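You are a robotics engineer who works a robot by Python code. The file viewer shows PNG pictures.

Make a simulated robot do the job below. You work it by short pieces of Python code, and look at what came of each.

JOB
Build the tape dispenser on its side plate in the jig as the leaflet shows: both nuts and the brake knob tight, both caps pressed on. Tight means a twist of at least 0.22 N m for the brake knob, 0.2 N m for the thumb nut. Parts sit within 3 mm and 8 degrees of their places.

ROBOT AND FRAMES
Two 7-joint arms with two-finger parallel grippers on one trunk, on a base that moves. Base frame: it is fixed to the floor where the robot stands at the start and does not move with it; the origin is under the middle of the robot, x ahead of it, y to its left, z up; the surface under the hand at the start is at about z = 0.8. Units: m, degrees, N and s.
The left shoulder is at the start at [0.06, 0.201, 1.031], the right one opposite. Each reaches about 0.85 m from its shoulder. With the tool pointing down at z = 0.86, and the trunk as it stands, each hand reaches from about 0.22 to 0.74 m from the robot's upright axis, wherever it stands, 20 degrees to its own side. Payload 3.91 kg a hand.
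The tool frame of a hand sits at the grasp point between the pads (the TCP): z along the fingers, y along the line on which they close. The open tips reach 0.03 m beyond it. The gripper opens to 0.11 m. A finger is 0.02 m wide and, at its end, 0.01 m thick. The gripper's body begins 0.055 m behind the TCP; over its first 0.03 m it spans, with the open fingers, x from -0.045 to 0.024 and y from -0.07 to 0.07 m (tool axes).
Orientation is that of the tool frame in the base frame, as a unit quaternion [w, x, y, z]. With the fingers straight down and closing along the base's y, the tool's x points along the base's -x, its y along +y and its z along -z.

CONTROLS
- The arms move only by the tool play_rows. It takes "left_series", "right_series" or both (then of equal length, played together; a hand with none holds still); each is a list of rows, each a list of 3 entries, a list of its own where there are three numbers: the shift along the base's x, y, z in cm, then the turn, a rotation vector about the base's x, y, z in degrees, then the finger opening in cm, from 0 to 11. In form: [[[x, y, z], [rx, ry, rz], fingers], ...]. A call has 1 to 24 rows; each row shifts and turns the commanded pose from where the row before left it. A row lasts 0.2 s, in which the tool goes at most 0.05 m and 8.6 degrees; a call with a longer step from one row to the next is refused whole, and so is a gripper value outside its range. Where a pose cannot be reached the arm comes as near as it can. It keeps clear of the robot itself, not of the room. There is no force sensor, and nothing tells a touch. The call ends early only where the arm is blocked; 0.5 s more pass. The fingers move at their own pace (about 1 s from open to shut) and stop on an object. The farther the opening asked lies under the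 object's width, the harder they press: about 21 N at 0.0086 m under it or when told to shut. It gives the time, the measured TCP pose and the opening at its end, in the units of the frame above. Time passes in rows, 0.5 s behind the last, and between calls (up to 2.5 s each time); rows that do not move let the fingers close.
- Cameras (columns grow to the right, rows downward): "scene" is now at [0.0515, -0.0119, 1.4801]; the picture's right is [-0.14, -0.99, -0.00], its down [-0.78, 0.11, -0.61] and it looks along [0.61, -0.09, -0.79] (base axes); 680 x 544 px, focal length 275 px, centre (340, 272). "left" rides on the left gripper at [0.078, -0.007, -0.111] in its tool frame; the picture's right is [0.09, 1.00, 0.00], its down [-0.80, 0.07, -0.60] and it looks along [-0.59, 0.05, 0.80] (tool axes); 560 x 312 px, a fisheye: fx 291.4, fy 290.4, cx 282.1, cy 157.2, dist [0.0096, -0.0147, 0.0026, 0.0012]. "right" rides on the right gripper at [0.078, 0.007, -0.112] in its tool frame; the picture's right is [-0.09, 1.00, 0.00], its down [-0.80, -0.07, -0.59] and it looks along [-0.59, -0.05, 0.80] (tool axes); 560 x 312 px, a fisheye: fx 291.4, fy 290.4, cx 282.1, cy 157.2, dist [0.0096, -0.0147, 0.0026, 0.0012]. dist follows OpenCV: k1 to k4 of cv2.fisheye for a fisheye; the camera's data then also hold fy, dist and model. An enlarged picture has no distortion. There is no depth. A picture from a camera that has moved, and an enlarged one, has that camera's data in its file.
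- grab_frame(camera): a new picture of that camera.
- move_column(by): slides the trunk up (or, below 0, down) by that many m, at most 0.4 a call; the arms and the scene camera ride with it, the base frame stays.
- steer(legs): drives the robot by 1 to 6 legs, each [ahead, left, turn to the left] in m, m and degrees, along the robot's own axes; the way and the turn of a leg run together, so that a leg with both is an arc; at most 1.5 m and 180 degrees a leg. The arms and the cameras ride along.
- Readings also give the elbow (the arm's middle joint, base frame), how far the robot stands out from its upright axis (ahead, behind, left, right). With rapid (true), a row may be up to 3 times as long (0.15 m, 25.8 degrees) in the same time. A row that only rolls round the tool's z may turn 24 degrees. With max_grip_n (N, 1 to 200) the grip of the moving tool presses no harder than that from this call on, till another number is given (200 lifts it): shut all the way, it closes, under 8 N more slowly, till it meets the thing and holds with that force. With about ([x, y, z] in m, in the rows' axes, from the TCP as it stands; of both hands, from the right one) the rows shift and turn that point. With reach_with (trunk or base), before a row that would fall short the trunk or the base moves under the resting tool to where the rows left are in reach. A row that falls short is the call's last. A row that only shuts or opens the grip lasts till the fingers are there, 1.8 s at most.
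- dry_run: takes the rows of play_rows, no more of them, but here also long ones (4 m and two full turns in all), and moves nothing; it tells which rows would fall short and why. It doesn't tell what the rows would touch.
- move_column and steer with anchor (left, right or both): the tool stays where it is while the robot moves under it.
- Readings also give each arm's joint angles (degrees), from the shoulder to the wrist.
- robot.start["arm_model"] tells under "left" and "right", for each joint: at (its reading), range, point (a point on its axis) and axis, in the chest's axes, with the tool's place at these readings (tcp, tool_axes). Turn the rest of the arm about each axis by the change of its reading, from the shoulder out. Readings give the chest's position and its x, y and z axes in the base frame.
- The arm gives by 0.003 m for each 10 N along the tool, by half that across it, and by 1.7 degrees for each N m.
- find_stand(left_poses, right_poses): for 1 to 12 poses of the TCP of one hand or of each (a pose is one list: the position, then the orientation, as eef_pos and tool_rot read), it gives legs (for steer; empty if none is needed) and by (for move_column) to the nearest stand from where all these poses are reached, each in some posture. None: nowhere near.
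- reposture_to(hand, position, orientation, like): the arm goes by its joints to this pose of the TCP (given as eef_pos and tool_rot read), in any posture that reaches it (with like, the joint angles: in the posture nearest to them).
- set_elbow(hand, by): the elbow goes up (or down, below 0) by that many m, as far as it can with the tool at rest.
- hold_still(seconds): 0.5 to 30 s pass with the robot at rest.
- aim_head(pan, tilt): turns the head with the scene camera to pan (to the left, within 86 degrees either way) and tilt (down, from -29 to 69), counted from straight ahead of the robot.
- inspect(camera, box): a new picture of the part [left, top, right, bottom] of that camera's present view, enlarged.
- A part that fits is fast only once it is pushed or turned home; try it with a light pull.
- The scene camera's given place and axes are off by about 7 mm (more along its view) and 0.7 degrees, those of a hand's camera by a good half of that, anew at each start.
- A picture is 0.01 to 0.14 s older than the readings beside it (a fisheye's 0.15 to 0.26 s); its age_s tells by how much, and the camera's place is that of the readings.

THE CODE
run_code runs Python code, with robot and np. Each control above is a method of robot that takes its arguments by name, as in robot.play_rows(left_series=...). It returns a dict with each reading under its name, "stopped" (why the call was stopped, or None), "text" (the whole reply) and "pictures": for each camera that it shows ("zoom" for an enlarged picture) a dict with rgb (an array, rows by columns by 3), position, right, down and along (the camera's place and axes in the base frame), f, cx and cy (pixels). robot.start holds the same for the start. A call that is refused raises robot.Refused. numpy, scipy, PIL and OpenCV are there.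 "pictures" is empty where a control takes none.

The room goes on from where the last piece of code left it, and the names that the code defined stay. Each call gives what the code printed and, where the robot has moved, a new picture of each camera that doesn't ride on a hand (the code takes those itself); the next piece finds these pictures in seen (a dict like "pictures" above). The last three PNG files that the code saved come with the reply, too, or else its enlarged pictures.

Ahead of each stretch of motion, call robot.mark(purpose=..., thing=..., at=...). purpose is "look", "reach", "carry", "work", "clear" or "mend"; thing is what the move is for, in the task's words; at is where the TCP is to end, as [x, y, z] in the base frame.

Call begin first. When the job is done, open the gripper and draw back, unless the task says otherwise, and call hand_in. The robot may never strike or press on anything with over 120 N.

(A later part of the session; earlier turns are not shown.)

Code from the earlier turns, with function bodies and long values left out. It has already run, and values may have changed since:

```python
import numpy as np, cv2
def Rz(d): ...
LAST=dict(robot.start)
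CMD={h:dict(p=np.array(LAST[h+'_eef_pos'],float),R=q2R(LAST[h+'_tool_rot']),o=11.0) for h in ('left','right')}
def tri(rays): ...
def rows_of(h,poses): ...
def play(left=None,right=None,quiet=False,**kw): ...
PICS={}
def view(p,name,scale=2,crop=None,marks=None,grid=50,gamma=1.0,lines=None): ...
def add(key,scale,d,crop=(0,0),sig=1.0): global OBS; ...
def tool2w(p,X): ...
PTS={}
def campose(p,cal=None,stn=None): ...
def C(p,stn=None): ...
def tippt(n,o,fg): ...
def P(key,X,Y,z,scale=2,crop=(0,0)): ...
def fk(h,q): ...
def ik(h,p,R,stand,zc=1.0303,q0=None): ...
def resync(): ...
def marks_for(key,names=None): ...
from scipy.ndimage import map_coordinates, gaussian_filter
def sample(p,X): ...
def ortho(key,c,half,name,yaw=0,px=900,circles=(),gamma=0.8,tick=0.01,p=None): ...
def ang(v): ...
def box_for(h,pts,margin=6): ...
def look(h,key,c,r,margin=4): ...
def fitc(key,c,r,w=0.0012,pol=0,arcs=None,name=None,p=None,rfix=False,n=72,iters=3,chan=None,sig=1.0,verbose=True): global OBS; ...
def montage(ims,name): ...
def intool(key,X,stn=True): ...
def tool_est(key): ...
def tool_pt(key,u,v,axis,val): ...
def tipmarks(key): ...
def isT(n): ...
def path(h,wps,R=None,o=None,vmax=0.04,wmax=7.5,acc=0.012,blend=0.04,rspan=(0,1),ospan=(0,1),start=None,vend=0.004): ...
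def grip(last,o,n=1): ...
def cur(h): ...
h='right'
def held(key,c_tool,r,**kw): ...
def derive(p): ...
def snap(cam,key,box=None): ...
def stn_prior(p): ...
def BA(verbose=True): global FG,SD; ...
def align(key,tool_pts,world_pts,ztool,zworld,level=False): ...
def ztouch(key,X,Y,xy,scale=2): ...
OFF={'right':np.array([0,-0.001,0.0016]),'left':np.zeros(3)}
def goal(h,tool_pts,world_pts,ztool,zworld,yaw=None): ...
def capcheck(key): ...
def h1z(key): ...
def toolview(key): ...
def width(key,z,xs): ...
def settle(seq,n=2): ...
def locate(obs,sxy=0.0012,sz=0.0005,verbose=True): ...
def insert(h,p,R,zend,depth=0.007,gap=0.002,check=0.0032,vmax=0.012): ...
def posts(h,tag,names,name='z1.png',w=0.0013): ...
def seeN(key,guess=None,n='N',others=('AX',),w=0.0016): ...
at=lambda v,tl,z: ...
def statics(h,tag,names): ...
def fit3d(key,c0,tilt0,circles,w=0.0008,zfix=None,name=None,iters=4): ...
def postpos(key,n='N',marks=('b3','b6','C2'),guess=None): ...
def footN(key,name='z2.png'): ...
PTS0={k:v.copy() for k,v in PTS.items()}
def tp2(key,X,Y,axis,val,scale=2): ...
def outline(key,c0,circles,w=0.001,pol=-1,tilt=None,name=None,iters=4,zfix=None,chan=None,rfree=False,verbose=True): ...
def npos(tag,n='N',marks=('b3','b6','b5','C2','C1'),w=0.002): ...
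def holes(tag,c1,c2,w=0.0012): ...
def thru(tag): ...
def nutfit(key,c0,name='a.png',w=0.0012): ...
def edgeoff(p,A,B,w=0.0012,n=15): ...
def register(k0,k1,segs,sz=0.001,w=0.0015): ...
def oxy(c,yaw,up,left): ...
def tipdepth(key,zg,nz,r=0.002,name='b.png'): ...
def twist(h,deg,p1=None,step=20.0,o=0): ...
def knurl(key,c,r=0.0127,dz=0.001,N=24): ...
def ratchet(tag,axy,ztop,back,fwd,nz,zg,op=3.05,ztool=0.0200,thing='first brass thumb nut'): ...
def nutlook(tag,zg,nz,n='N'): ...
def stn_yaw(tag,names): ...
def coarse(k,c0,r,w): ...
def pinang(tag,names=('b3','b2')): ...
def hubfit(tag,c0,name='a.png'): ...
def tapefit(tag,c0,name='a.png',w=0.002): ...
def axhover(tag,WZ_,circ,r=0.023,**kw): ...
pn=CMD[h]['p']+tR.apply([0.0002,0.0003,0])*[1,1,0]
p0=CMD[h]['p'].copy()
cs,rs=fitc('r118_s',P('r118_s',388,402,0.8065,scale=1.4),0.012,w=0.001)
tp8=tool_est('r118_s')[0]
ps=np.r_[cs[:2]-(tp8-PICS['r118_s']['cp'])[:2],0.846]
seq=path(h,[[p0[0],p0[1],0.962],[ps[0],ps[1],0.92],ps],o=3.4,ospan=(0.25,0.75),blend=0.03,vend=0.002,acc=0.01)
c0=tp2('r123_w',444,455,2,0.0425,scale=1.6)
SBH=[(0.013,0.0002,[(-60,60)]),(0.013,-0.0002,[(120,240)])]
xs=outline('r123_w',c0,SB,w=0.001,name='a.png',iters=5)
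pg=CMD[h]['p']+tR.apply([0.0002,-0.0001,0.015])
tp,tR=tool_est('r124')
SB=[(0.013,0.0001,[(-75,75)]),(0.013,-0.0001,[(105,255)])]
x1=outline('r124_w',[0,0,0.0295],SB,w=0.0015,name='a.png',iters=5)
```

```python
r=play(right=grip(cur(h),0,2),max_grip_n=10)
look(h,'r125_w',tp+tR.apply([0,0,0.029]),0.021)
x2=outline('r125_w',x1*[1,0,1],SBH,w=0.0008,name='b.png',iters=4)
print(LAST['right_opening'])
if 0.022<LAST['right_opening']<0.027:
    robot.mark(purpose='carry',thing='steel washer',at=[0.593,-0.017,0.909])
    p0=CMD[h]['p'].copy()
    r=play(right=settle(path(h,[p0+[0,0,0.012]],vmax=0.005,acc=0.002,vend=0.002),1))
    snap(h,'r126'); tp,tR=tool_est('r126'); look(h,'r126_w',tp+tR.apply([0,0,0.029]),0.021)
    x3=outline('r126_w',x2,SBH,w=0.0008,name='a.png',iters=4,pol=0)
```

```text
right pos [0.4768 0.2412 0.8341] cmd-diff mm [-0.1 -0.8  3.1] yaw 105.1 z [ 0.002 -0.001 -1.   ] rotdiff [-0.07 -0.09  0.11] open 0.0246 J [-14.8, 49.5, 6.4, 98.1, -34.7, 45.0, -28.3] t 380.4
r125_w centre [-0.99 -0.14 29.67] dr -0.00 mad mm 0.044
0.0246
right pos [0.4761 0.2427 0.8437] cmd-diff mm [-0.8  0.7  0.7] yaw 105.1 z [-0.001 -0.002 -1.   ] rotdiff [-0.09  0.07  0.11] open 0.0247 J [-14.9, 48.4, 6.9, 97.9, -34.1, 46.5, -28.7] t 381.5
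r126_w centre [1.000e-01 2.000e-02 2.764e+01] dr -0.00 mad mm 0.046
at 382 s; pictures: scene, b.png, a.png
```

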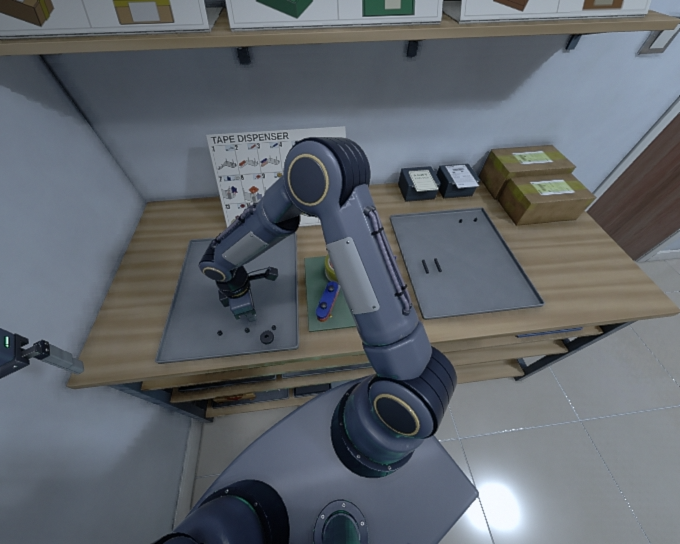

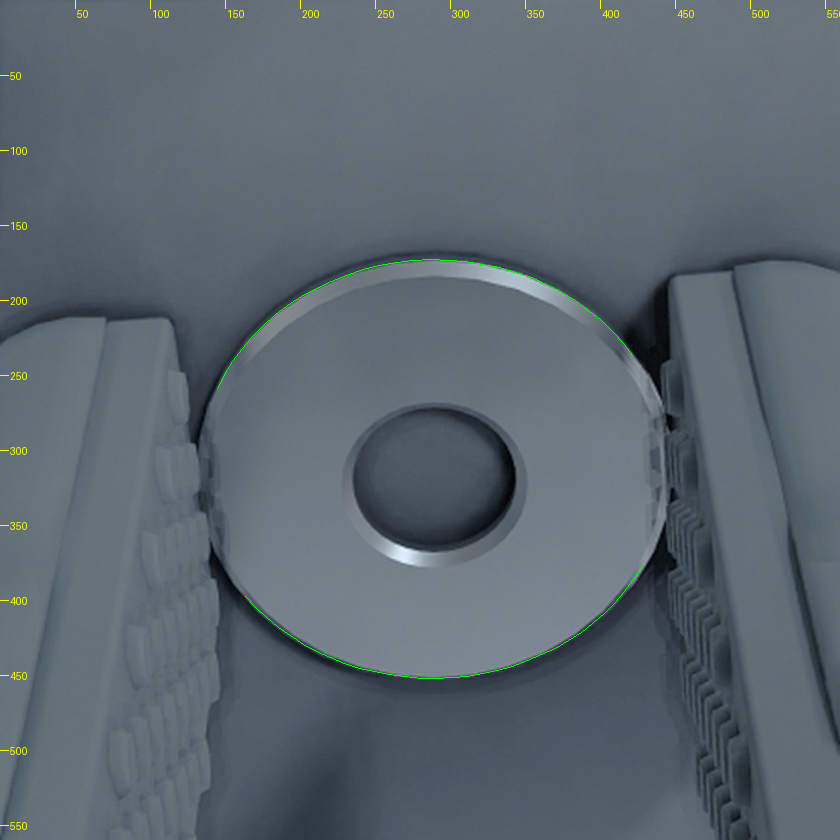

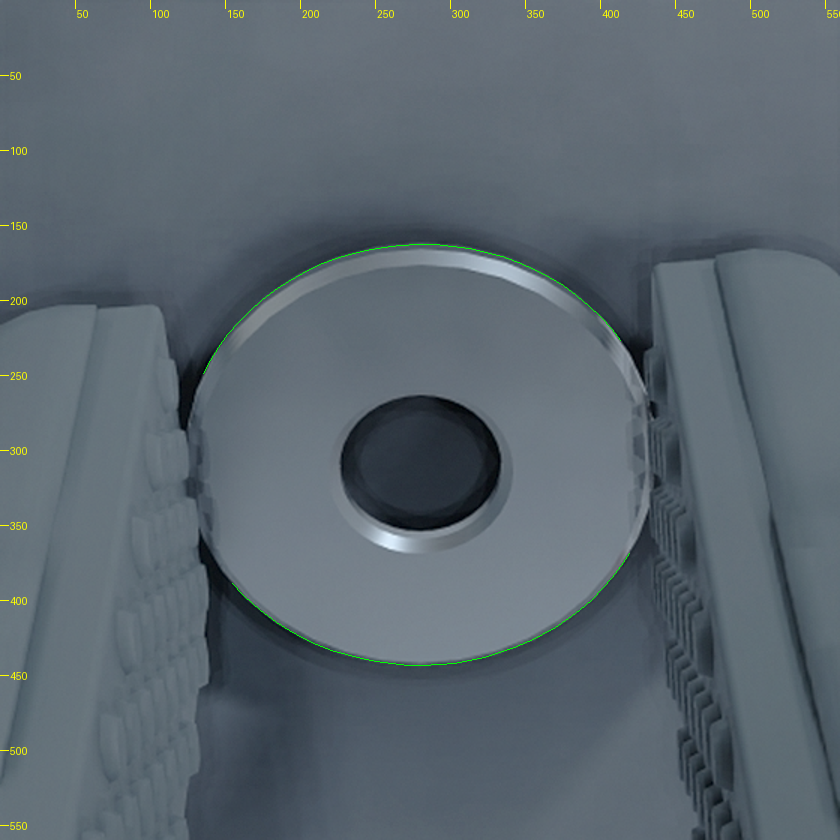

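```python
SBH=[(0.013,0.0004,[(-60,60)]),(0.013,-0.0004,[(120,240)])]
SZ=outline('r126_w',x3,SBH,w=0.0003,iters=3,pol=-1)
ph,Rh=goal(h,SZ,PTS['AX']+[0.0001,-0.0003,0],0.030,PTS['AX'][2]+0.003,yaw=105); print(ph)
p1=CMD[h]['p'].copy()
seq=path(h,[[p1[0],p1[1],0.945],[ph[0],ph[1],0.96],ph],blend=0.03,vend=0.002,acc=0.009,vmax=0.035)
r=play(right=settle(seq))
xd,v,ca=axhover('r127',SZ,SBH,r=0.021,pol=0)
```

```text
r126_w centre [-0.26  0.   28.36] dr -0.00 mad mm 0.024
[ 0.5930698 -0.0176518  0.9261   ]
right pos [ 0.5923 -0.0186  0.9287] cmd-diff mm [-0.8 -0.9  2.6] yaw 105.1 z [-0.003  0.002 -1.   ] rotdiff [0.14 0.18 0.11] open 0.0247 J [17.0, 21.2, 3.7, 102.4, -25.7, 54.4, -73.9] t 385.0
r127_w centre [-2.000e-02  3.000e-02  2.791e+01] dr -0.00 mad mm 0.013
fit r127b3 [ 0.53953 -0.0728   0.81479] d 5.47 mad 0.014 n 72
fit r127b5 [ 0.6381  -0.05645  0.81531] d 5.63 mad 0.044 n 72
located; residual mm [-0.08 -0.01  0.08 -0.01] off [-0.1 -1.3  1.5] tilt [-0.0034  0.002 ]
axle by pins [-0.18 -0.54 33.  ]
held [-0.18 -0.52 33.  ] d 5.94
at 385 s; pictures: scene, t.png, z1.png, a.png
```

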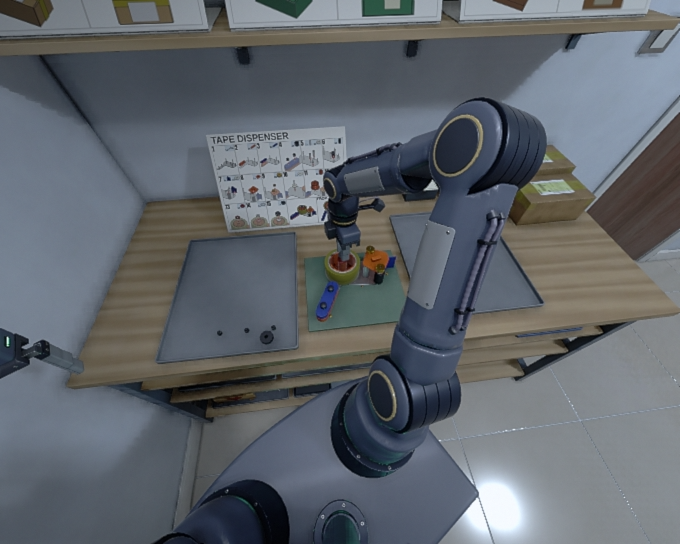

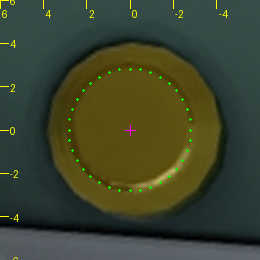

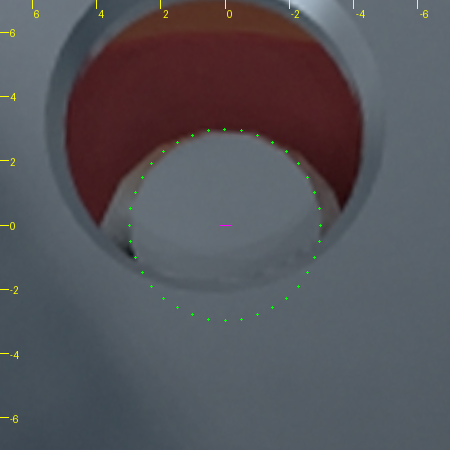

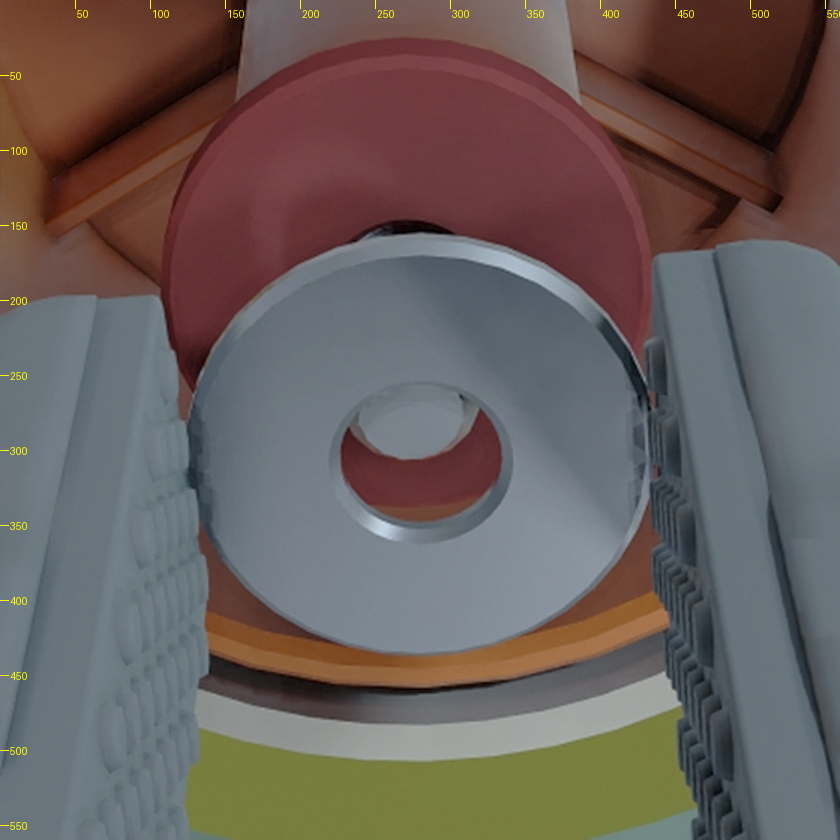

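```python
tp,tR=tool_est('r127'); pn=CMD[h]['p']+tR.apply([0.0001,-0.00045,0])*[1,1,0]; R0=CMD[h]['R']
r=play(right=settle([(pn-[0,0,d],R0,0) for d in (0.0005,0.002,0.004,0.006,0.008)],2))
xd,v,ca=axhover('r128',xd,SBH,r=0.021,pol=0)
```

```text
right pos [ 0.5945 -0.0186  0.9202] cmd-diff mm [ 1.  -1.   2.1] yaw 105.1 z [-0.004  0.001 -1.   ] rotdiff [0.05 0.25 0.11] open 0.0247 J [17.2, 22.3, 3.4, 102.6, -26.0, 53.2, -73.7] t 386.5
r128_w centre [-0.85 -0.03 29.41] dr -0.00 mad mm 0.038
fit r128b3 [ 0.5403  -0.07299  0.81479] d 5.76 mad 0.057 n 72
fit r128b5 [ 0.63831 -0.05661  0.81531] d 5.59 mad 0.036 n 71
located; residual mm [-0.01  0.03  0.01 -0.03] off [ 0.2 -1.   1.5] tilt [-0.0036  0.001 ]
axle by pins [-0.06  0.33 25.  ]
held [ 0.07  0.12 25.  ] d 5.94
at 387 s; pictures: scene, t.png, z1.png, a.png
```

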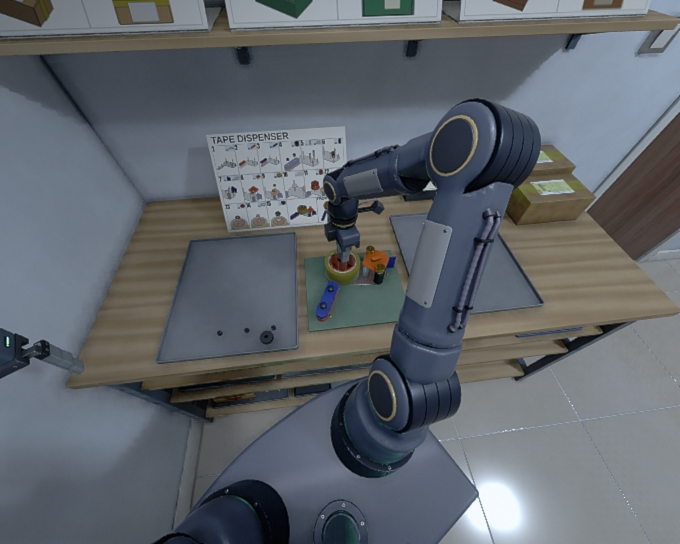

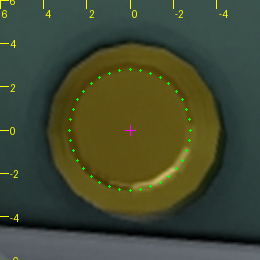

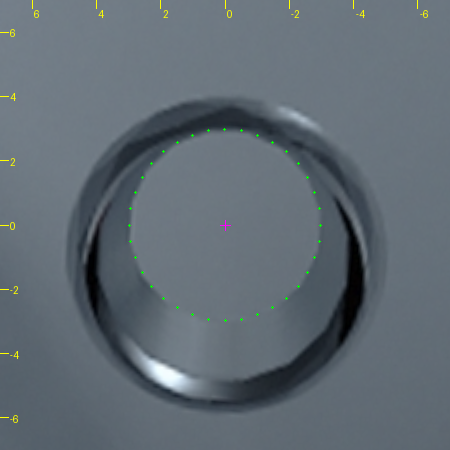

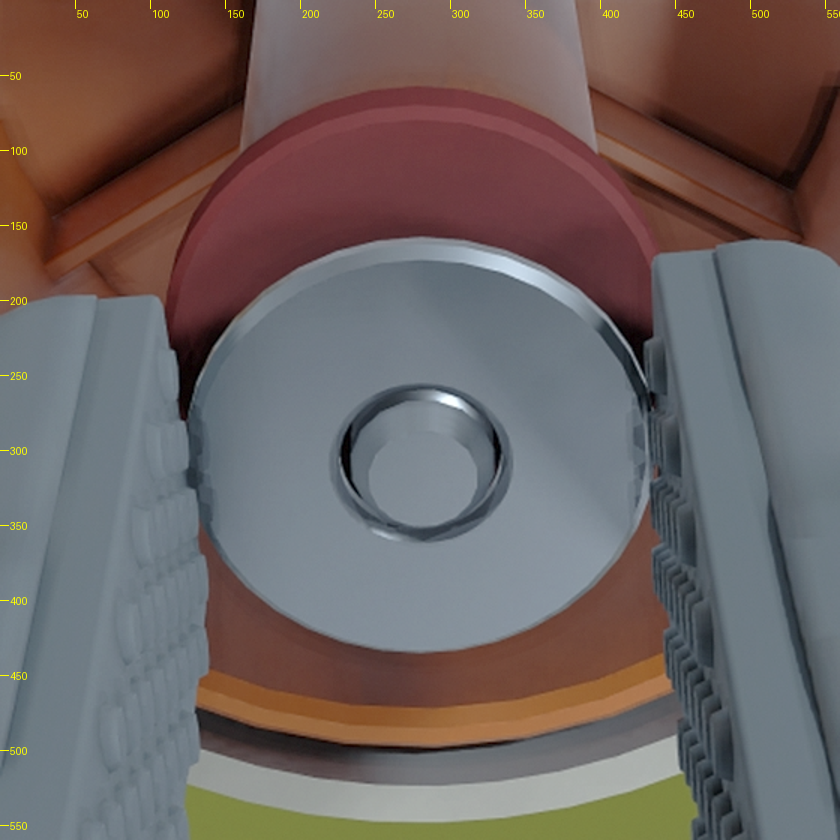

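```python
pn=CMD[h]['p']+tR.apply([0.00045,0.0001,0])*[1,1,0]
r=play(right=settle(path(h,[pn-[0,0,0.001],pn-[0,0,0.0098]],vmax=0.004,acc=0.002,vend=0.001,blend=0.0005),1))
snap(h,'r129'); tp,tR=tool_est('r129'); look(h,'r129_w',tp+tR.apply([0,0,0.025]),0.022); view('r129_w','b.png',1.4,gamma=0.7)
p0=CMD[h]['p'].copy()
robot.mark(purpose='clear',thing='steel washer',at=[float(p0[0]),float(p0[1]),0.945])
r=play(right=grip(cur(h),3.4,2),max_grip_n=200)
look(h,'r130_w',tp+tR.apply([0,0,0.025]),0.022); view('r130_w','a.png',1.4,gamma=0.7)
ck,rk=fitc('r118_k',P('r118_k',362,304,0.8205,scale=1.4),0.005,w=0.001); ck2,rk2=fitc('r118_k',ck,0.017,w=0.001)
ortho('r118_k',np.r_[ck[:2],0.8205],0.04,'c.png',px=600,circles=[(ck2,rk2)])
```

```text
right pos [ 0.5931 -0.0204  0.9112] cmd-diff mm [-0.5 -2.3  2.9] yaw 105.1 z [-0.003  0.002 -1.   ] rotdiff [0.14 0.18 0.11] open 0.0247 J [17.5, 23.2, 3.1, 103.2, -26.5, 51.5, -73.5] t 387.6
right pos [ 0.5933 -0.0206  0.9088] cmd-diff mm [-0.3 -2.5  0.5] yaw 105.1 z [-0.004  0.001 -1.   ] rotdiff [0.05 0.25 0.11] open 0.034 J [17.4, 23.3, 3.1, 103.2, -26.5, 51.5, -73.4] t 388.6
fit r118_k [0.406   0.19556 0.8205 ] d 10.69 mad 0.001 n 72
fit r118_k [0.40643 0.19545 0.8205 ] d 33.81 mad 0.067 n 64
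at 389 s; pictures: scene, b.png, a.png, c.png
```

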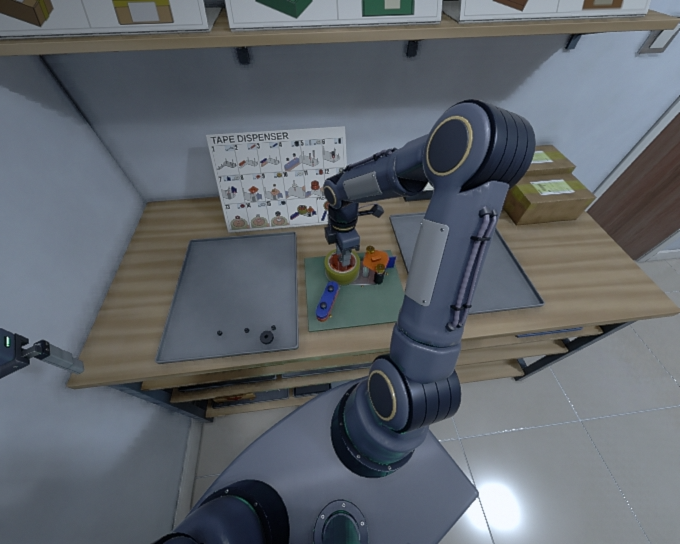

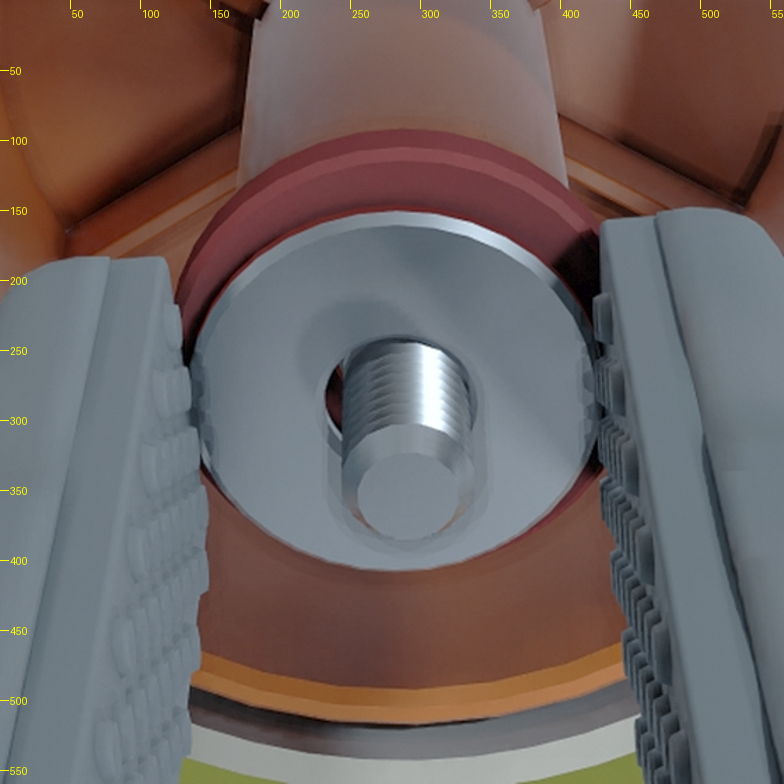

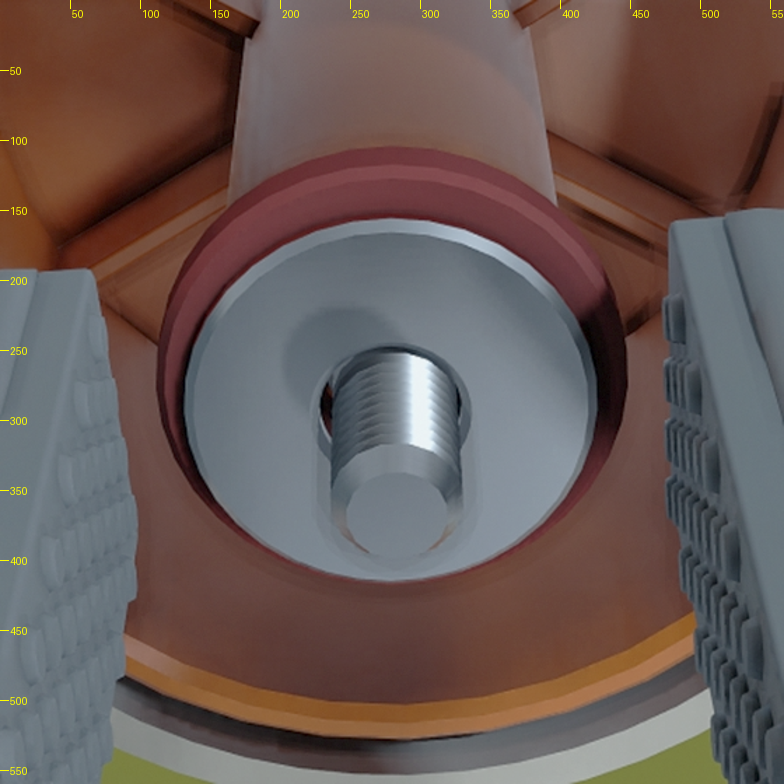

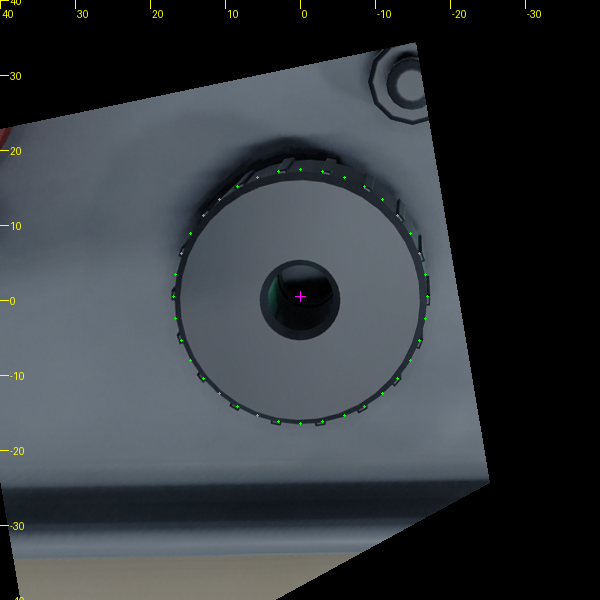

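```python
pk=np.array([0.4061,0.1967,0.860])
robot.mark(purpose='reach',thing='brake knob',at=[0.4061,0.1967,0.837])
seq=path(h,[[p0[0],p0[1],0.962],[pk[0],pk[1],0.925],pk],R=[0,0,np.radians(80)],o=4.6,rspan=(0.15,0.85),ospan=(0.25,0.75),blend=0.03,vend=0.003)
r=play(right=settle(seq))
snap(h,'r131'); look(h,'r131_n',np.r_[ck[:2],0.816],0.026); view('r131','b.png',2,gamma=0.8); view('r131_n','a.png',1.6,gamma=0.7)
```

```text
right pos [0.406  0.1971 0.8623] cmd-diff mm [-0.1  0.4  2.3] yaw -174.8 z [-0.002 -0.002 -1.   ] rotdiff [-0.12  0.11  0.16] open 0.0459 J [-7.9, 40.5, 21.3, 115.1, -46.4, 46.5, -91.0] t 392.5
at 393 s; pictures: scene, b.png, a.png
```

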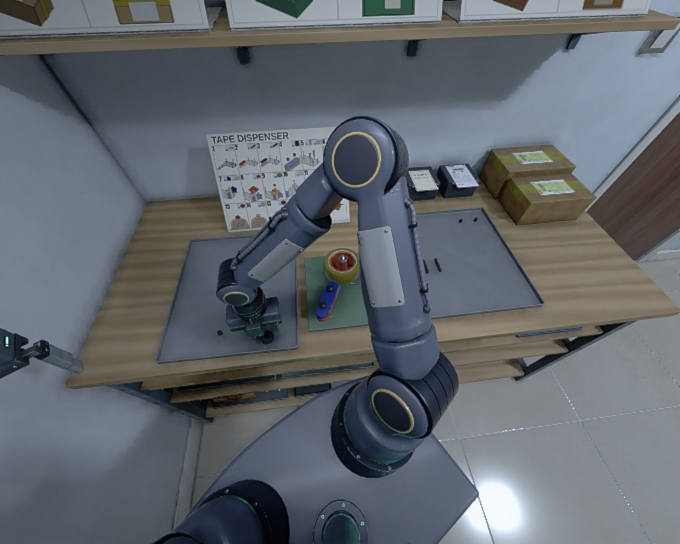

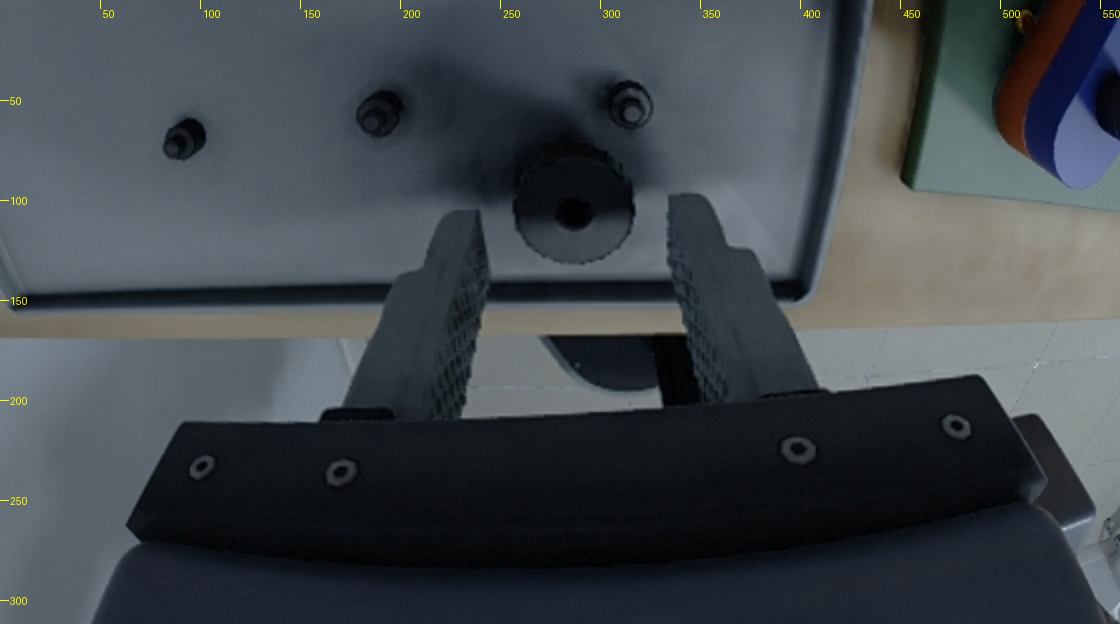

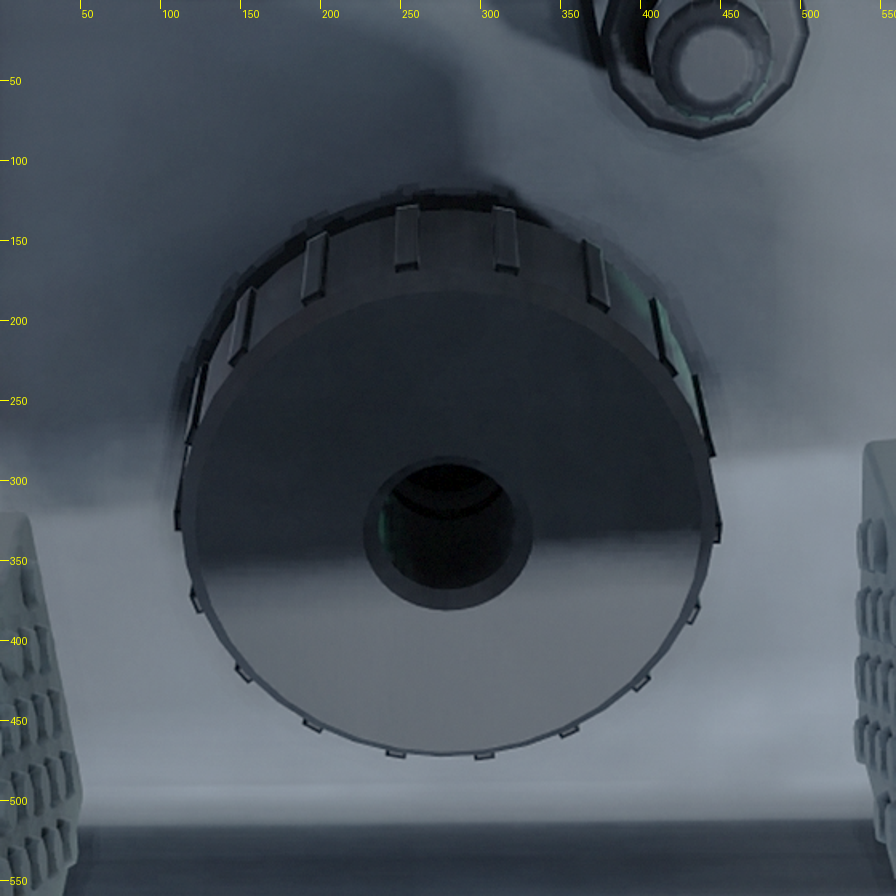

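```python
K='r131_n'; zt=0.0413
c0=tp2(K,448,533,2,zt,scale=1.6)
kh=outline(K,c0,[(0.00535,0,[(-180,177)],0)],w=0.0003,zfix=zt,rfree=True,iters=3)
kf=outline(K,kh[:3],[(0.016,0,[(-60,60)],0),(0.016,0,[(95,265)],-1)],w=0.0004,zfix=zt,rfree=True,iters=3,name='a.png')
for nm,(X,Y),xx in (('knurl bottom',(407,205),0.0171),('knurl top',(407,264),0.0171),('body bottom',(455,207),0.017),('body top',(455,272),0.017)):
    print(nm,((tp2(K,X,Y,0,kf[0]+xx,scale=1.6)-kf[:3])*1000).round(2))
for nm,Y in (('step',521),('groove',508),('end',492)): print(nm,((tp2(K,448,Y,0,kf[0]-0.0044,scale=1.6)-kf[:3])*1000).round(2))
print('floor at tool z',(tool_est('r124_w')[0][2]-0.0298),tool_est(K)[0][2])
```

```text
r131_n centre [ 0.54 -0.38 41.3 ] dr -0.01 mad mm 0.013
r131_n centre [ 0.49 -0.37 41.3 ] dr -0.08 mad mm 0.013
knurl bottom [17.1  -1.15 11.82]
knurl top [17.1  -1.06  1.72]
body bottom [17.    1.86 10.99]
body top [17.    1.79  0.03]
step [-4.4  -0.35 11.01]
groove [-4.4  -0.34 12.98]
end [-4.4  -0.33 15.45]
floor at tool z 0.8051144845089763 0.8637900409544725
at 393 s; pictures: a.png
```

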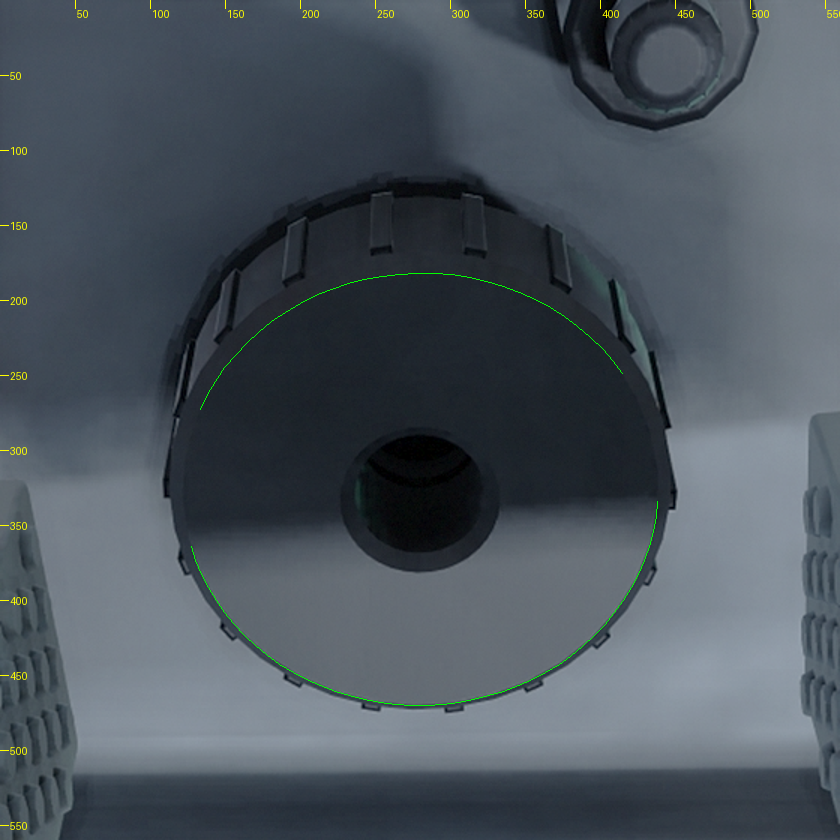

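```python
tp,tR=tool_est(K); pg=CMD[h]['p']+tR.apply([0.0003,-0.0004,0.0237]); print(pg)
seq=path(h,[pg],vmax=0.01,acc=0.004,vend=0.002)
r=play(right=seq+grip(seq[-1],0,2))
def knobfit(tag,c0,name='a.png',w=0.0012):
    snap(h,tag); tp,tR=tool_est(tag); look(h,tag+'_n',tp+tR.apply(np.array(c0)+[0,0,0.004]),0.024); K=tag+'_n'
    a=outline(K,c0,[(0.00536,0,[(60,300)],1)],w=w,zfix=c0[2],iters=4,verbose=False)
    x=outline(K,a,[(0.01596,0,[(-60,60)],0),(0.01596,0,[(120,240)],0),(0.00536,0,[(-180,177)],0)],w=0.0003,iters=3,name=name); return x
KZ=knobfit('r132',np.array([0,0,0.018]))
```

```text
[0.40636503 0.19708297 0.8362993 ]
right pos [0.4055 0.196  0.838 ] cmd-diff mm [-0.9 -1.1  1.7] yaw -174.8 z [-0.004 -0.004 -1.   ] rotdiff [-0.24  0.22  0.16] open 0.0323 J [-8.4, 43.8, 19.0, 115.4, -49.4, 43.2, -88.9] t 394.8
r132_n centre [ 0.3   0.08 16.77] dr 0.00 mad mm 0.025
at 395 s; pictures: scene, a.png
```

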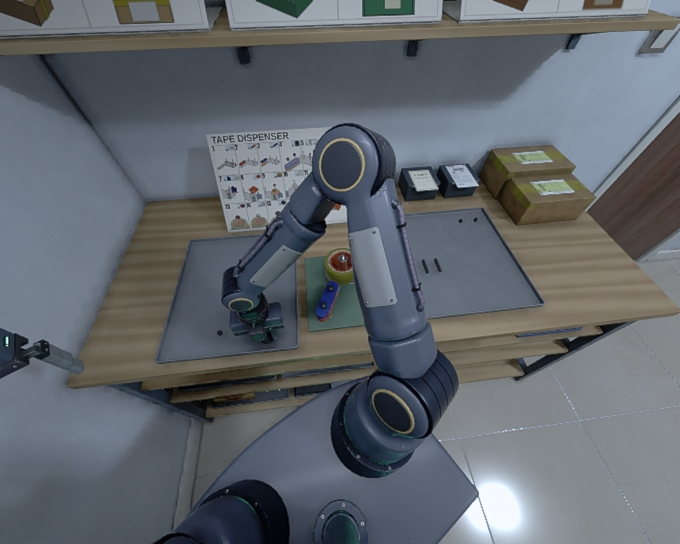

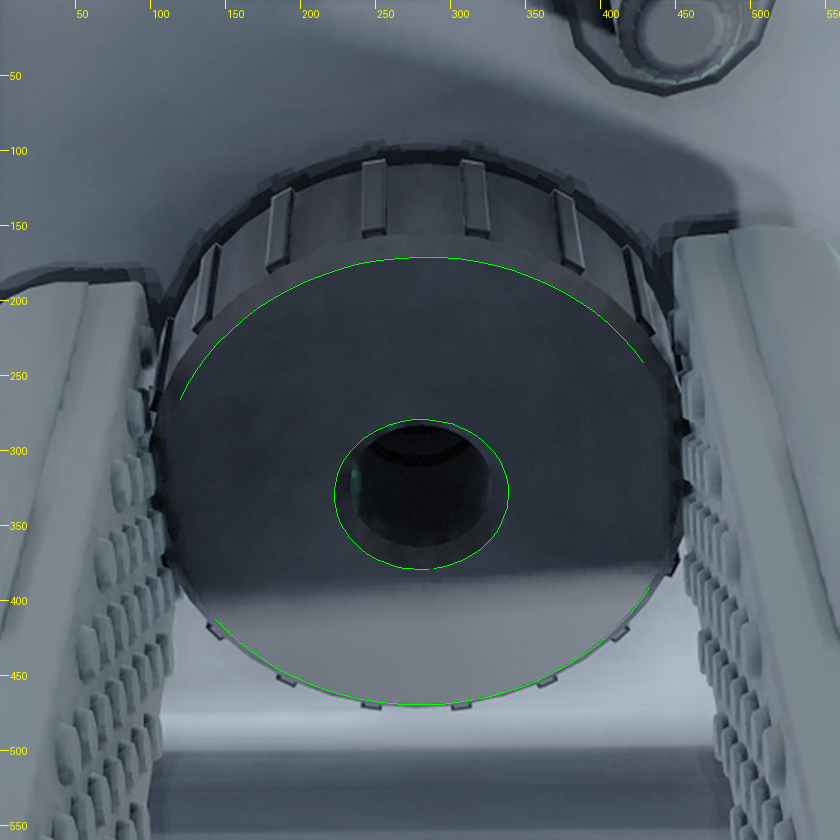

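```python
KC=np.array([0.0,0.0,0.0173]); KH=0.016; OFF[h]=np.array([0.0001,-0.0012,0.0015])
ph,Rh=goal(h,KC,PTS['AX'],KC[2]+KH,PTS['AX'][2]+0.003,yaw=193); print(ph)
robot.mark(purpose='carry',thing='brake knob',at=[float(ph[0]),float(ph[1]),0.918])
p0=CMD[h]['p'].copy()
seq=path(h,[[p0[0],p0[1],0.945],[ph[0],ph[1],0.965],ph],R=Rh,rspan=(0.15,0.8),blend=0.03,vend=0.002,acc=0.009)
r=play(right=settle(seq))
KZ2=knobfit('r133',KZ,w=0.0005,name='c.png')
view('r133','b.png',2,gamma=0.7,marks=marks_for('r133',['N','b4','F','b3','b5','AX','b6','b1','b2']))
ob=statics(h,'r133',('b5',))
```

```text
[ 0.5932 -0.0174  0.9294]
right pos [ 0.5933 -0.0193  0.9317] cmd-diff mm [ 0.1 -1.9  2.3] yaw -167.0 z [-0.006 -0.001 -1.   ] rotdiff [-0.04  0.34 -0.03] open 0.0323 J [30.5, 22.2, 21.1, 101.9, -32.8, 58.1, -156.0] t 398.3
r133_n centre [ 0.41  0.06 16.69] dr -0.00 mad mm 0.037
fit r133b5 [ 0.64008 -0.05493  0.81531] d 5.56 mad 0.028 n 72
at 398 s; pictures: scene, b.png, t.png, z1.png
```

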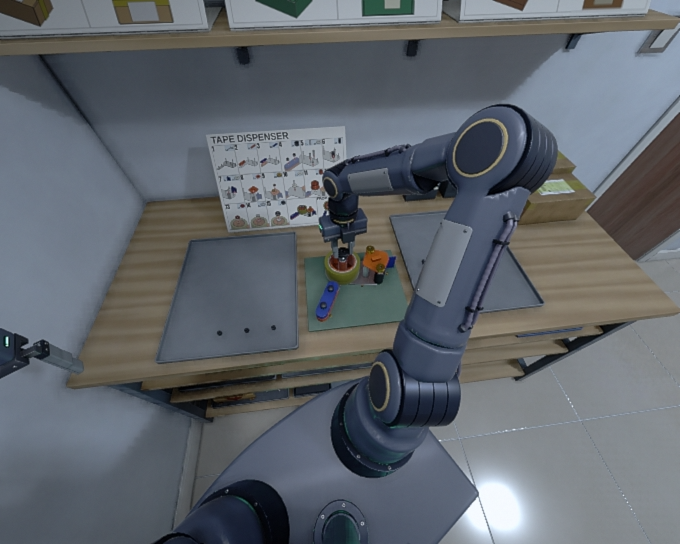

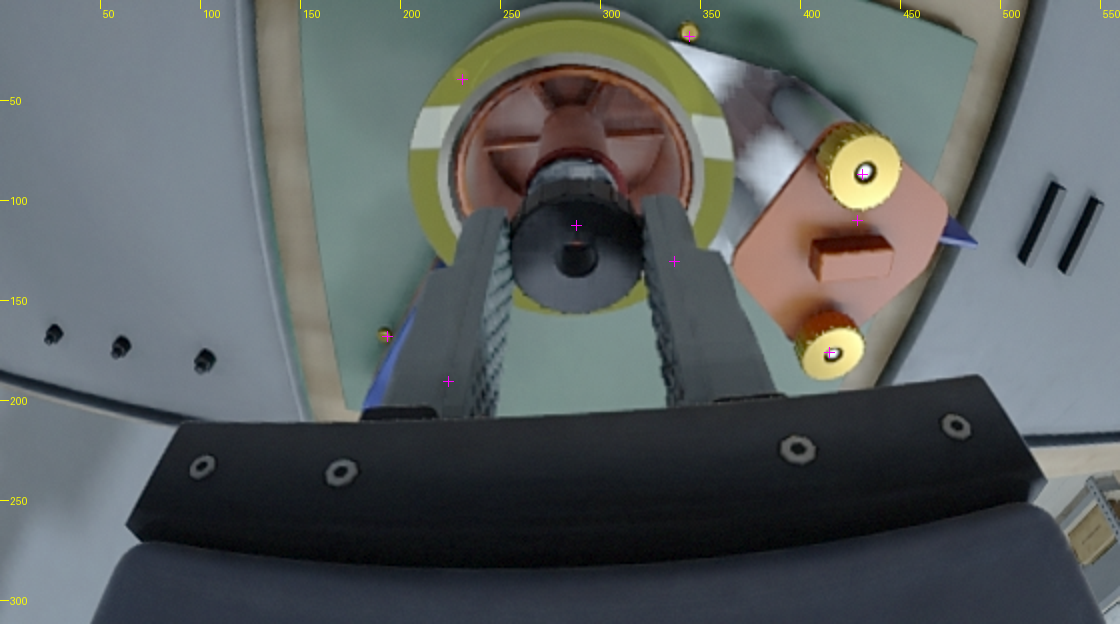

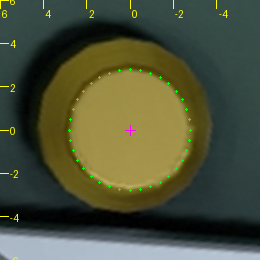

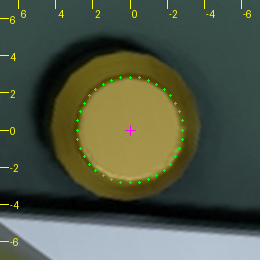

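```python
ob=statics(h,'r133',('b5','b1')); locate(ob,sz=0.0005,sxy=0.003); v=intool('r133b5',PTS['AX']); print('axle by pins',(v*1000).round(2))
of=posts(h,'r133',['F','N'],name='b.png',w=0.003); Fw,Nw=of[0][2],of[1][2]; print((Fw-PTS0['F'])*1000,(Nw-PTS0['N'])*1000,np.linalg.norm((Fw-Nw)[:2]))
d=ang(Fw-Nw)-ang(PTS0['F']-PTS0['N']); A2=(Fw+Nw)/2+Rz(d).apply(PTS0['AX']-(PTS0['F']+PTS0['N'])/2); print('axle by posts',(intool('r133F',A2)*1000).round(2),d)
tp,tR=tool_est('r133'); look(h,'r133_h',tp+tR.apply([0.008,0,0.06]),0.045)
xh=outline('r133_h',v+[0,0,0.0277],[(0.037,0.0008,[(-85,85)],-1)],w=0.0012,zfix=v[2]+0.0277,iters=4,chan=[1,-0.5,-0.5],name='a.png')
xr_=outline('r133_h',v+[0,0,0.0167],[(0.015,0.0014,[(-50,50)],0)],w=0.0008,zfix=v[2]+0.0167,iters=4)
```

```text
fit r133b5 [ 0.64008 -0.05493  0.81531] d 5.56 mad 0.028 n 72
fit r133b1 [0.47603 0.06182 0.81447] d 5.99 mad 0.036 n 72
located; residual mm [-0.05  0.05  0.06 -0.1 ] off [-0.6 -1.8 -0.1] tilt [-0.0047 -0.0006]
axle by pins [ 1.03 -0.42 34.66]
fit r133F [ 0.61934 -0.10133  0.8838 ] d 4.02 mad 0.011 n 72
fit r133N [ 0.55086 -0.11899  0.8835 ] d 4.11 mad 0.022 n 72
[ 0.31978652 -0.19891399 -0.34235338] [-0.02375411  0.31846005 -0.01458666] 0.07071898859593244
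axle by posts [ 1.76 -0.83 34.83] -0.47675350810979644
r133_h centre [ 0.66 -0.5  62.36] dr 0.00 mad mm 0.054
r133_h centre [1.310e+00 5.000e-02 5.136e+01] dr -0.00 mad mm 0.018
at 398 s; pictures: z1.png, b.png, a.png
```

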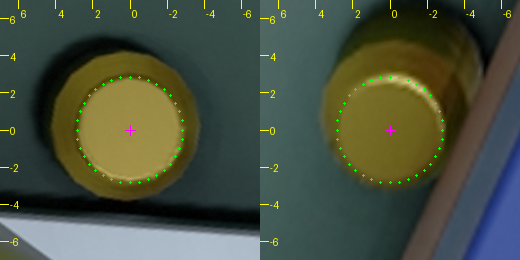

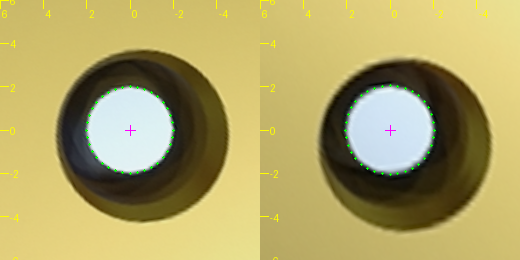

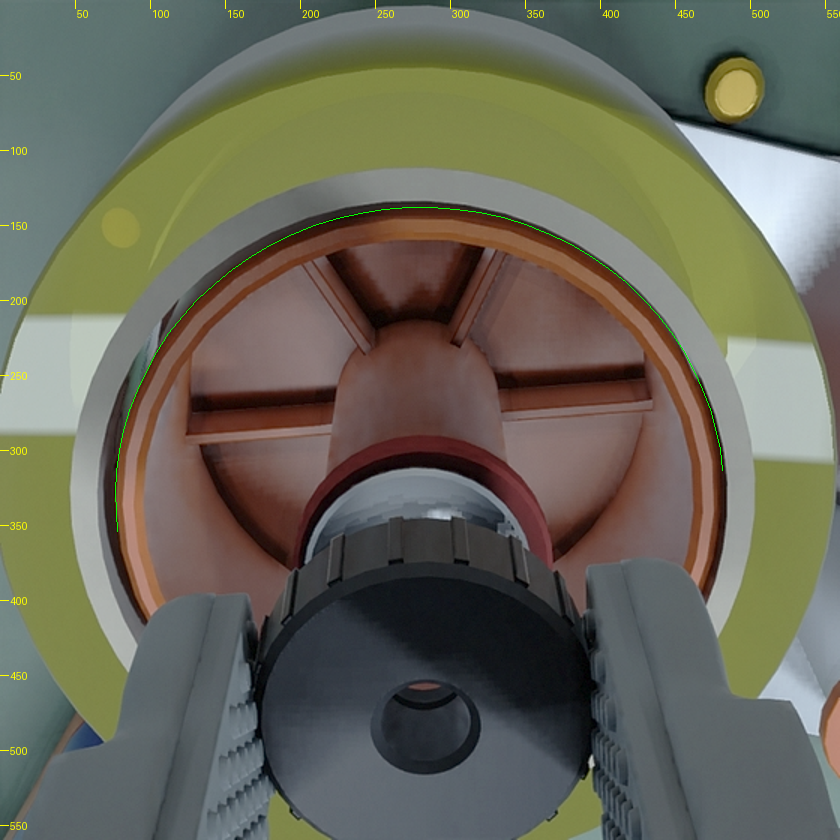

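```python
pn=CMD[h]['p']+tR.apply([0.0007,-0.00045,0])*[1,1,0]; R0=CMD[h]['R']
r=play(right=settle([(pn-[0,0,d],R0,0) for d in (0.0005,0.002,0.004,0.006,0.0075)],2))
KZ3=knobfit('r134',KZ2,w=0.0005,name='c.png')
ob=statics(h,'r134',('b5','b1')); locate(ob,sz=0.002,sxy=0.003); v=intool('r134b5',PTS['AX']); print('axle by pins',(v*1000).round(2))
tp,tR=tool_est('r134'); look(h,'r134_b',tp+tR.apply(KZ3+[0,0,0.003]),0.009); view('r134_b','a.png',1.2,gamma=0.45)
```

```text
right pos [ 0.5956 -0.0186  0.9236] cmd-diff mm [ 1.8 -1.8  1.7] yaw -167.0 z [-0.008 -0.001 -1.   ] rotdiff [-0.05  0.46 -0.03] open 0.0323 J [30.5, 23.2, 20.8, 102.0, -33.4, 57.2, -155.6] t 399.8
r134_n centre [ 0.44  0.06 16.66] dr -0.00 mad mm 0.038
fit r134b5 [ 0.64028 -0.05529  0.81531] d 5.49 mad 0.027 n 72
fit r134b1 [0.47808 0.05971 0.81447] d 6.04 mad 0.032 n 72
located; residual mm [ 0.    0.02 -0.   -0.02] off [-0.3 -2.   0.4] tilt [-0.0076 -0.0008]
axle by pins [ 0.13 -0.22 27.68]
at 400 s; pictures: scene, t.png, z1.png, a.png
```

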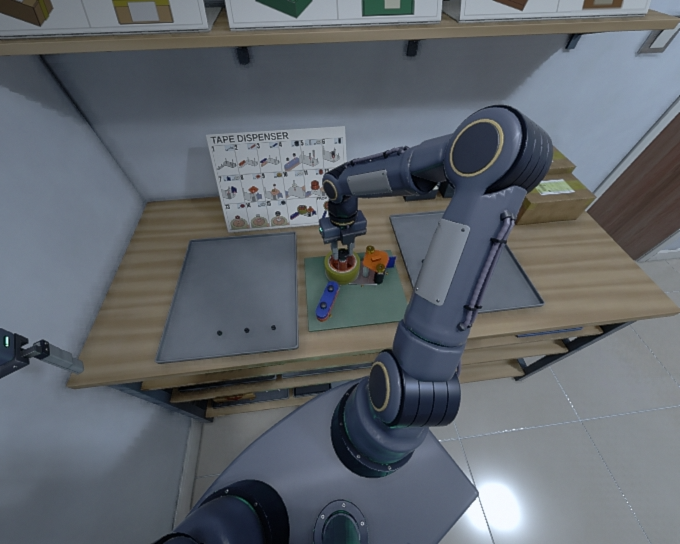

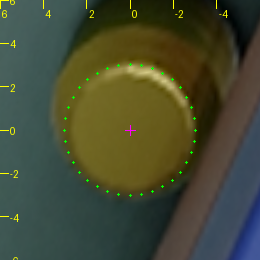

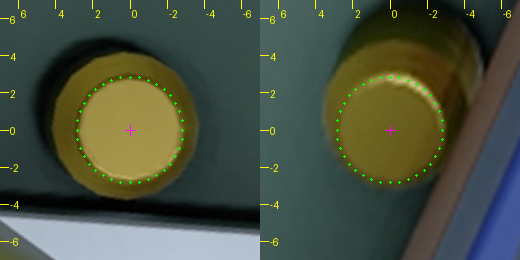

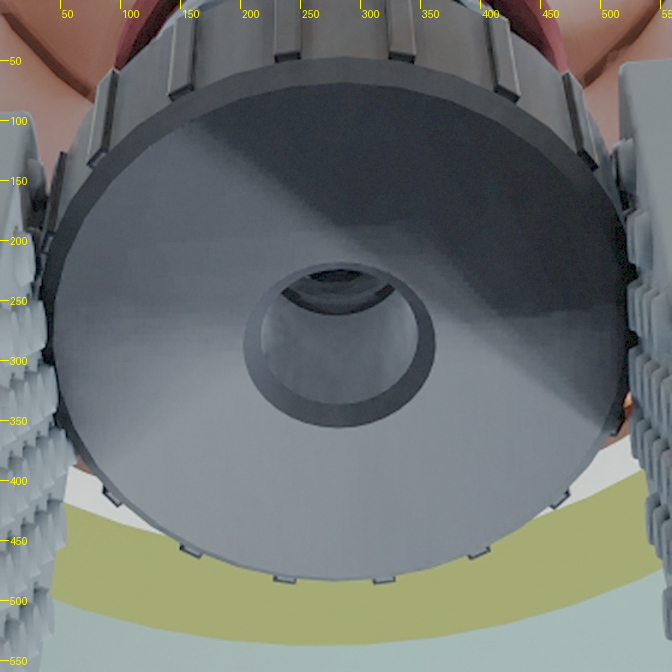

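```python
pn=CMD[h]['p'].copy()
r=play(right=settle([(pn-[0,0,d],R0,0) for d in (0.002,0.004,0.006)],2))
def knoblook(tag,c0,zg,name='a.png'):
    x=knobfit(tag,c0,w=0.0015,name='c.png'); tp,tR=tool_est(tag); look(h,tag+'_b',tp+tR.apply(x+[0,0,0.003]),0.009)
    c=tipdepth(tag+'_b',x[2]+zg,x,r=0.00297,name=name); k=knurl18(tag+'_n',x); print('knurl',round(k,2)); return x,(c[2]-x[2]),k
def knurl18(key,c,N=18):
    q=toolview(key); an=np.radians(np.arange(-50,50,0.25)); best=0
    I=np.mean([np.log(sample(q,np.array(c[:3])+np.stack([0.0171*np.cos(an),0.0171*np.sin(an),dz+0*an],1))+12).mean(1) for dz in (0.003,0.005,0.007,0.009)],0)
    g=np.abs(np.gradient(gaussian_filter(I,1.0))); g-=g.mean(); z=(g*np.exp(-1j*N*an)).sum(); return -np.degrees(np.angle(z))/N
x,dep,k=knoblook('r135',KZ3,0.008); print([round(knurl18(t+'_n',c),2) for t,c in (('r132',KZ),('r133',KZ2),('r134',KZ3))])
```

```text
right pos [ 0.5944 -0.0177  0.9207] cmd-diff mm [ 0.6 -0.9  4.8] yaw -167.0 z [-0.006 -0.003 -1.   ] rotdiff [-0.15  0.33 -0.03] open 0.0323 J [30.5, 23.4, 20.6, 102.2, -33.8, 56.7, -155.3] t 400.9
r135_n centre [ 2.000e-01 -1.000e-02  1.699e+01] dr -0.00 mad mm 0.038
r135_b post top [ 0.2   0.49 27.39] below nut top by 10.4 mm
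knurl -4.43
[np.float64(-4.24), np.float64(-4.47), np.float64(-4.39)]
at 401 s; pictures: scene, c.png, a.png
```

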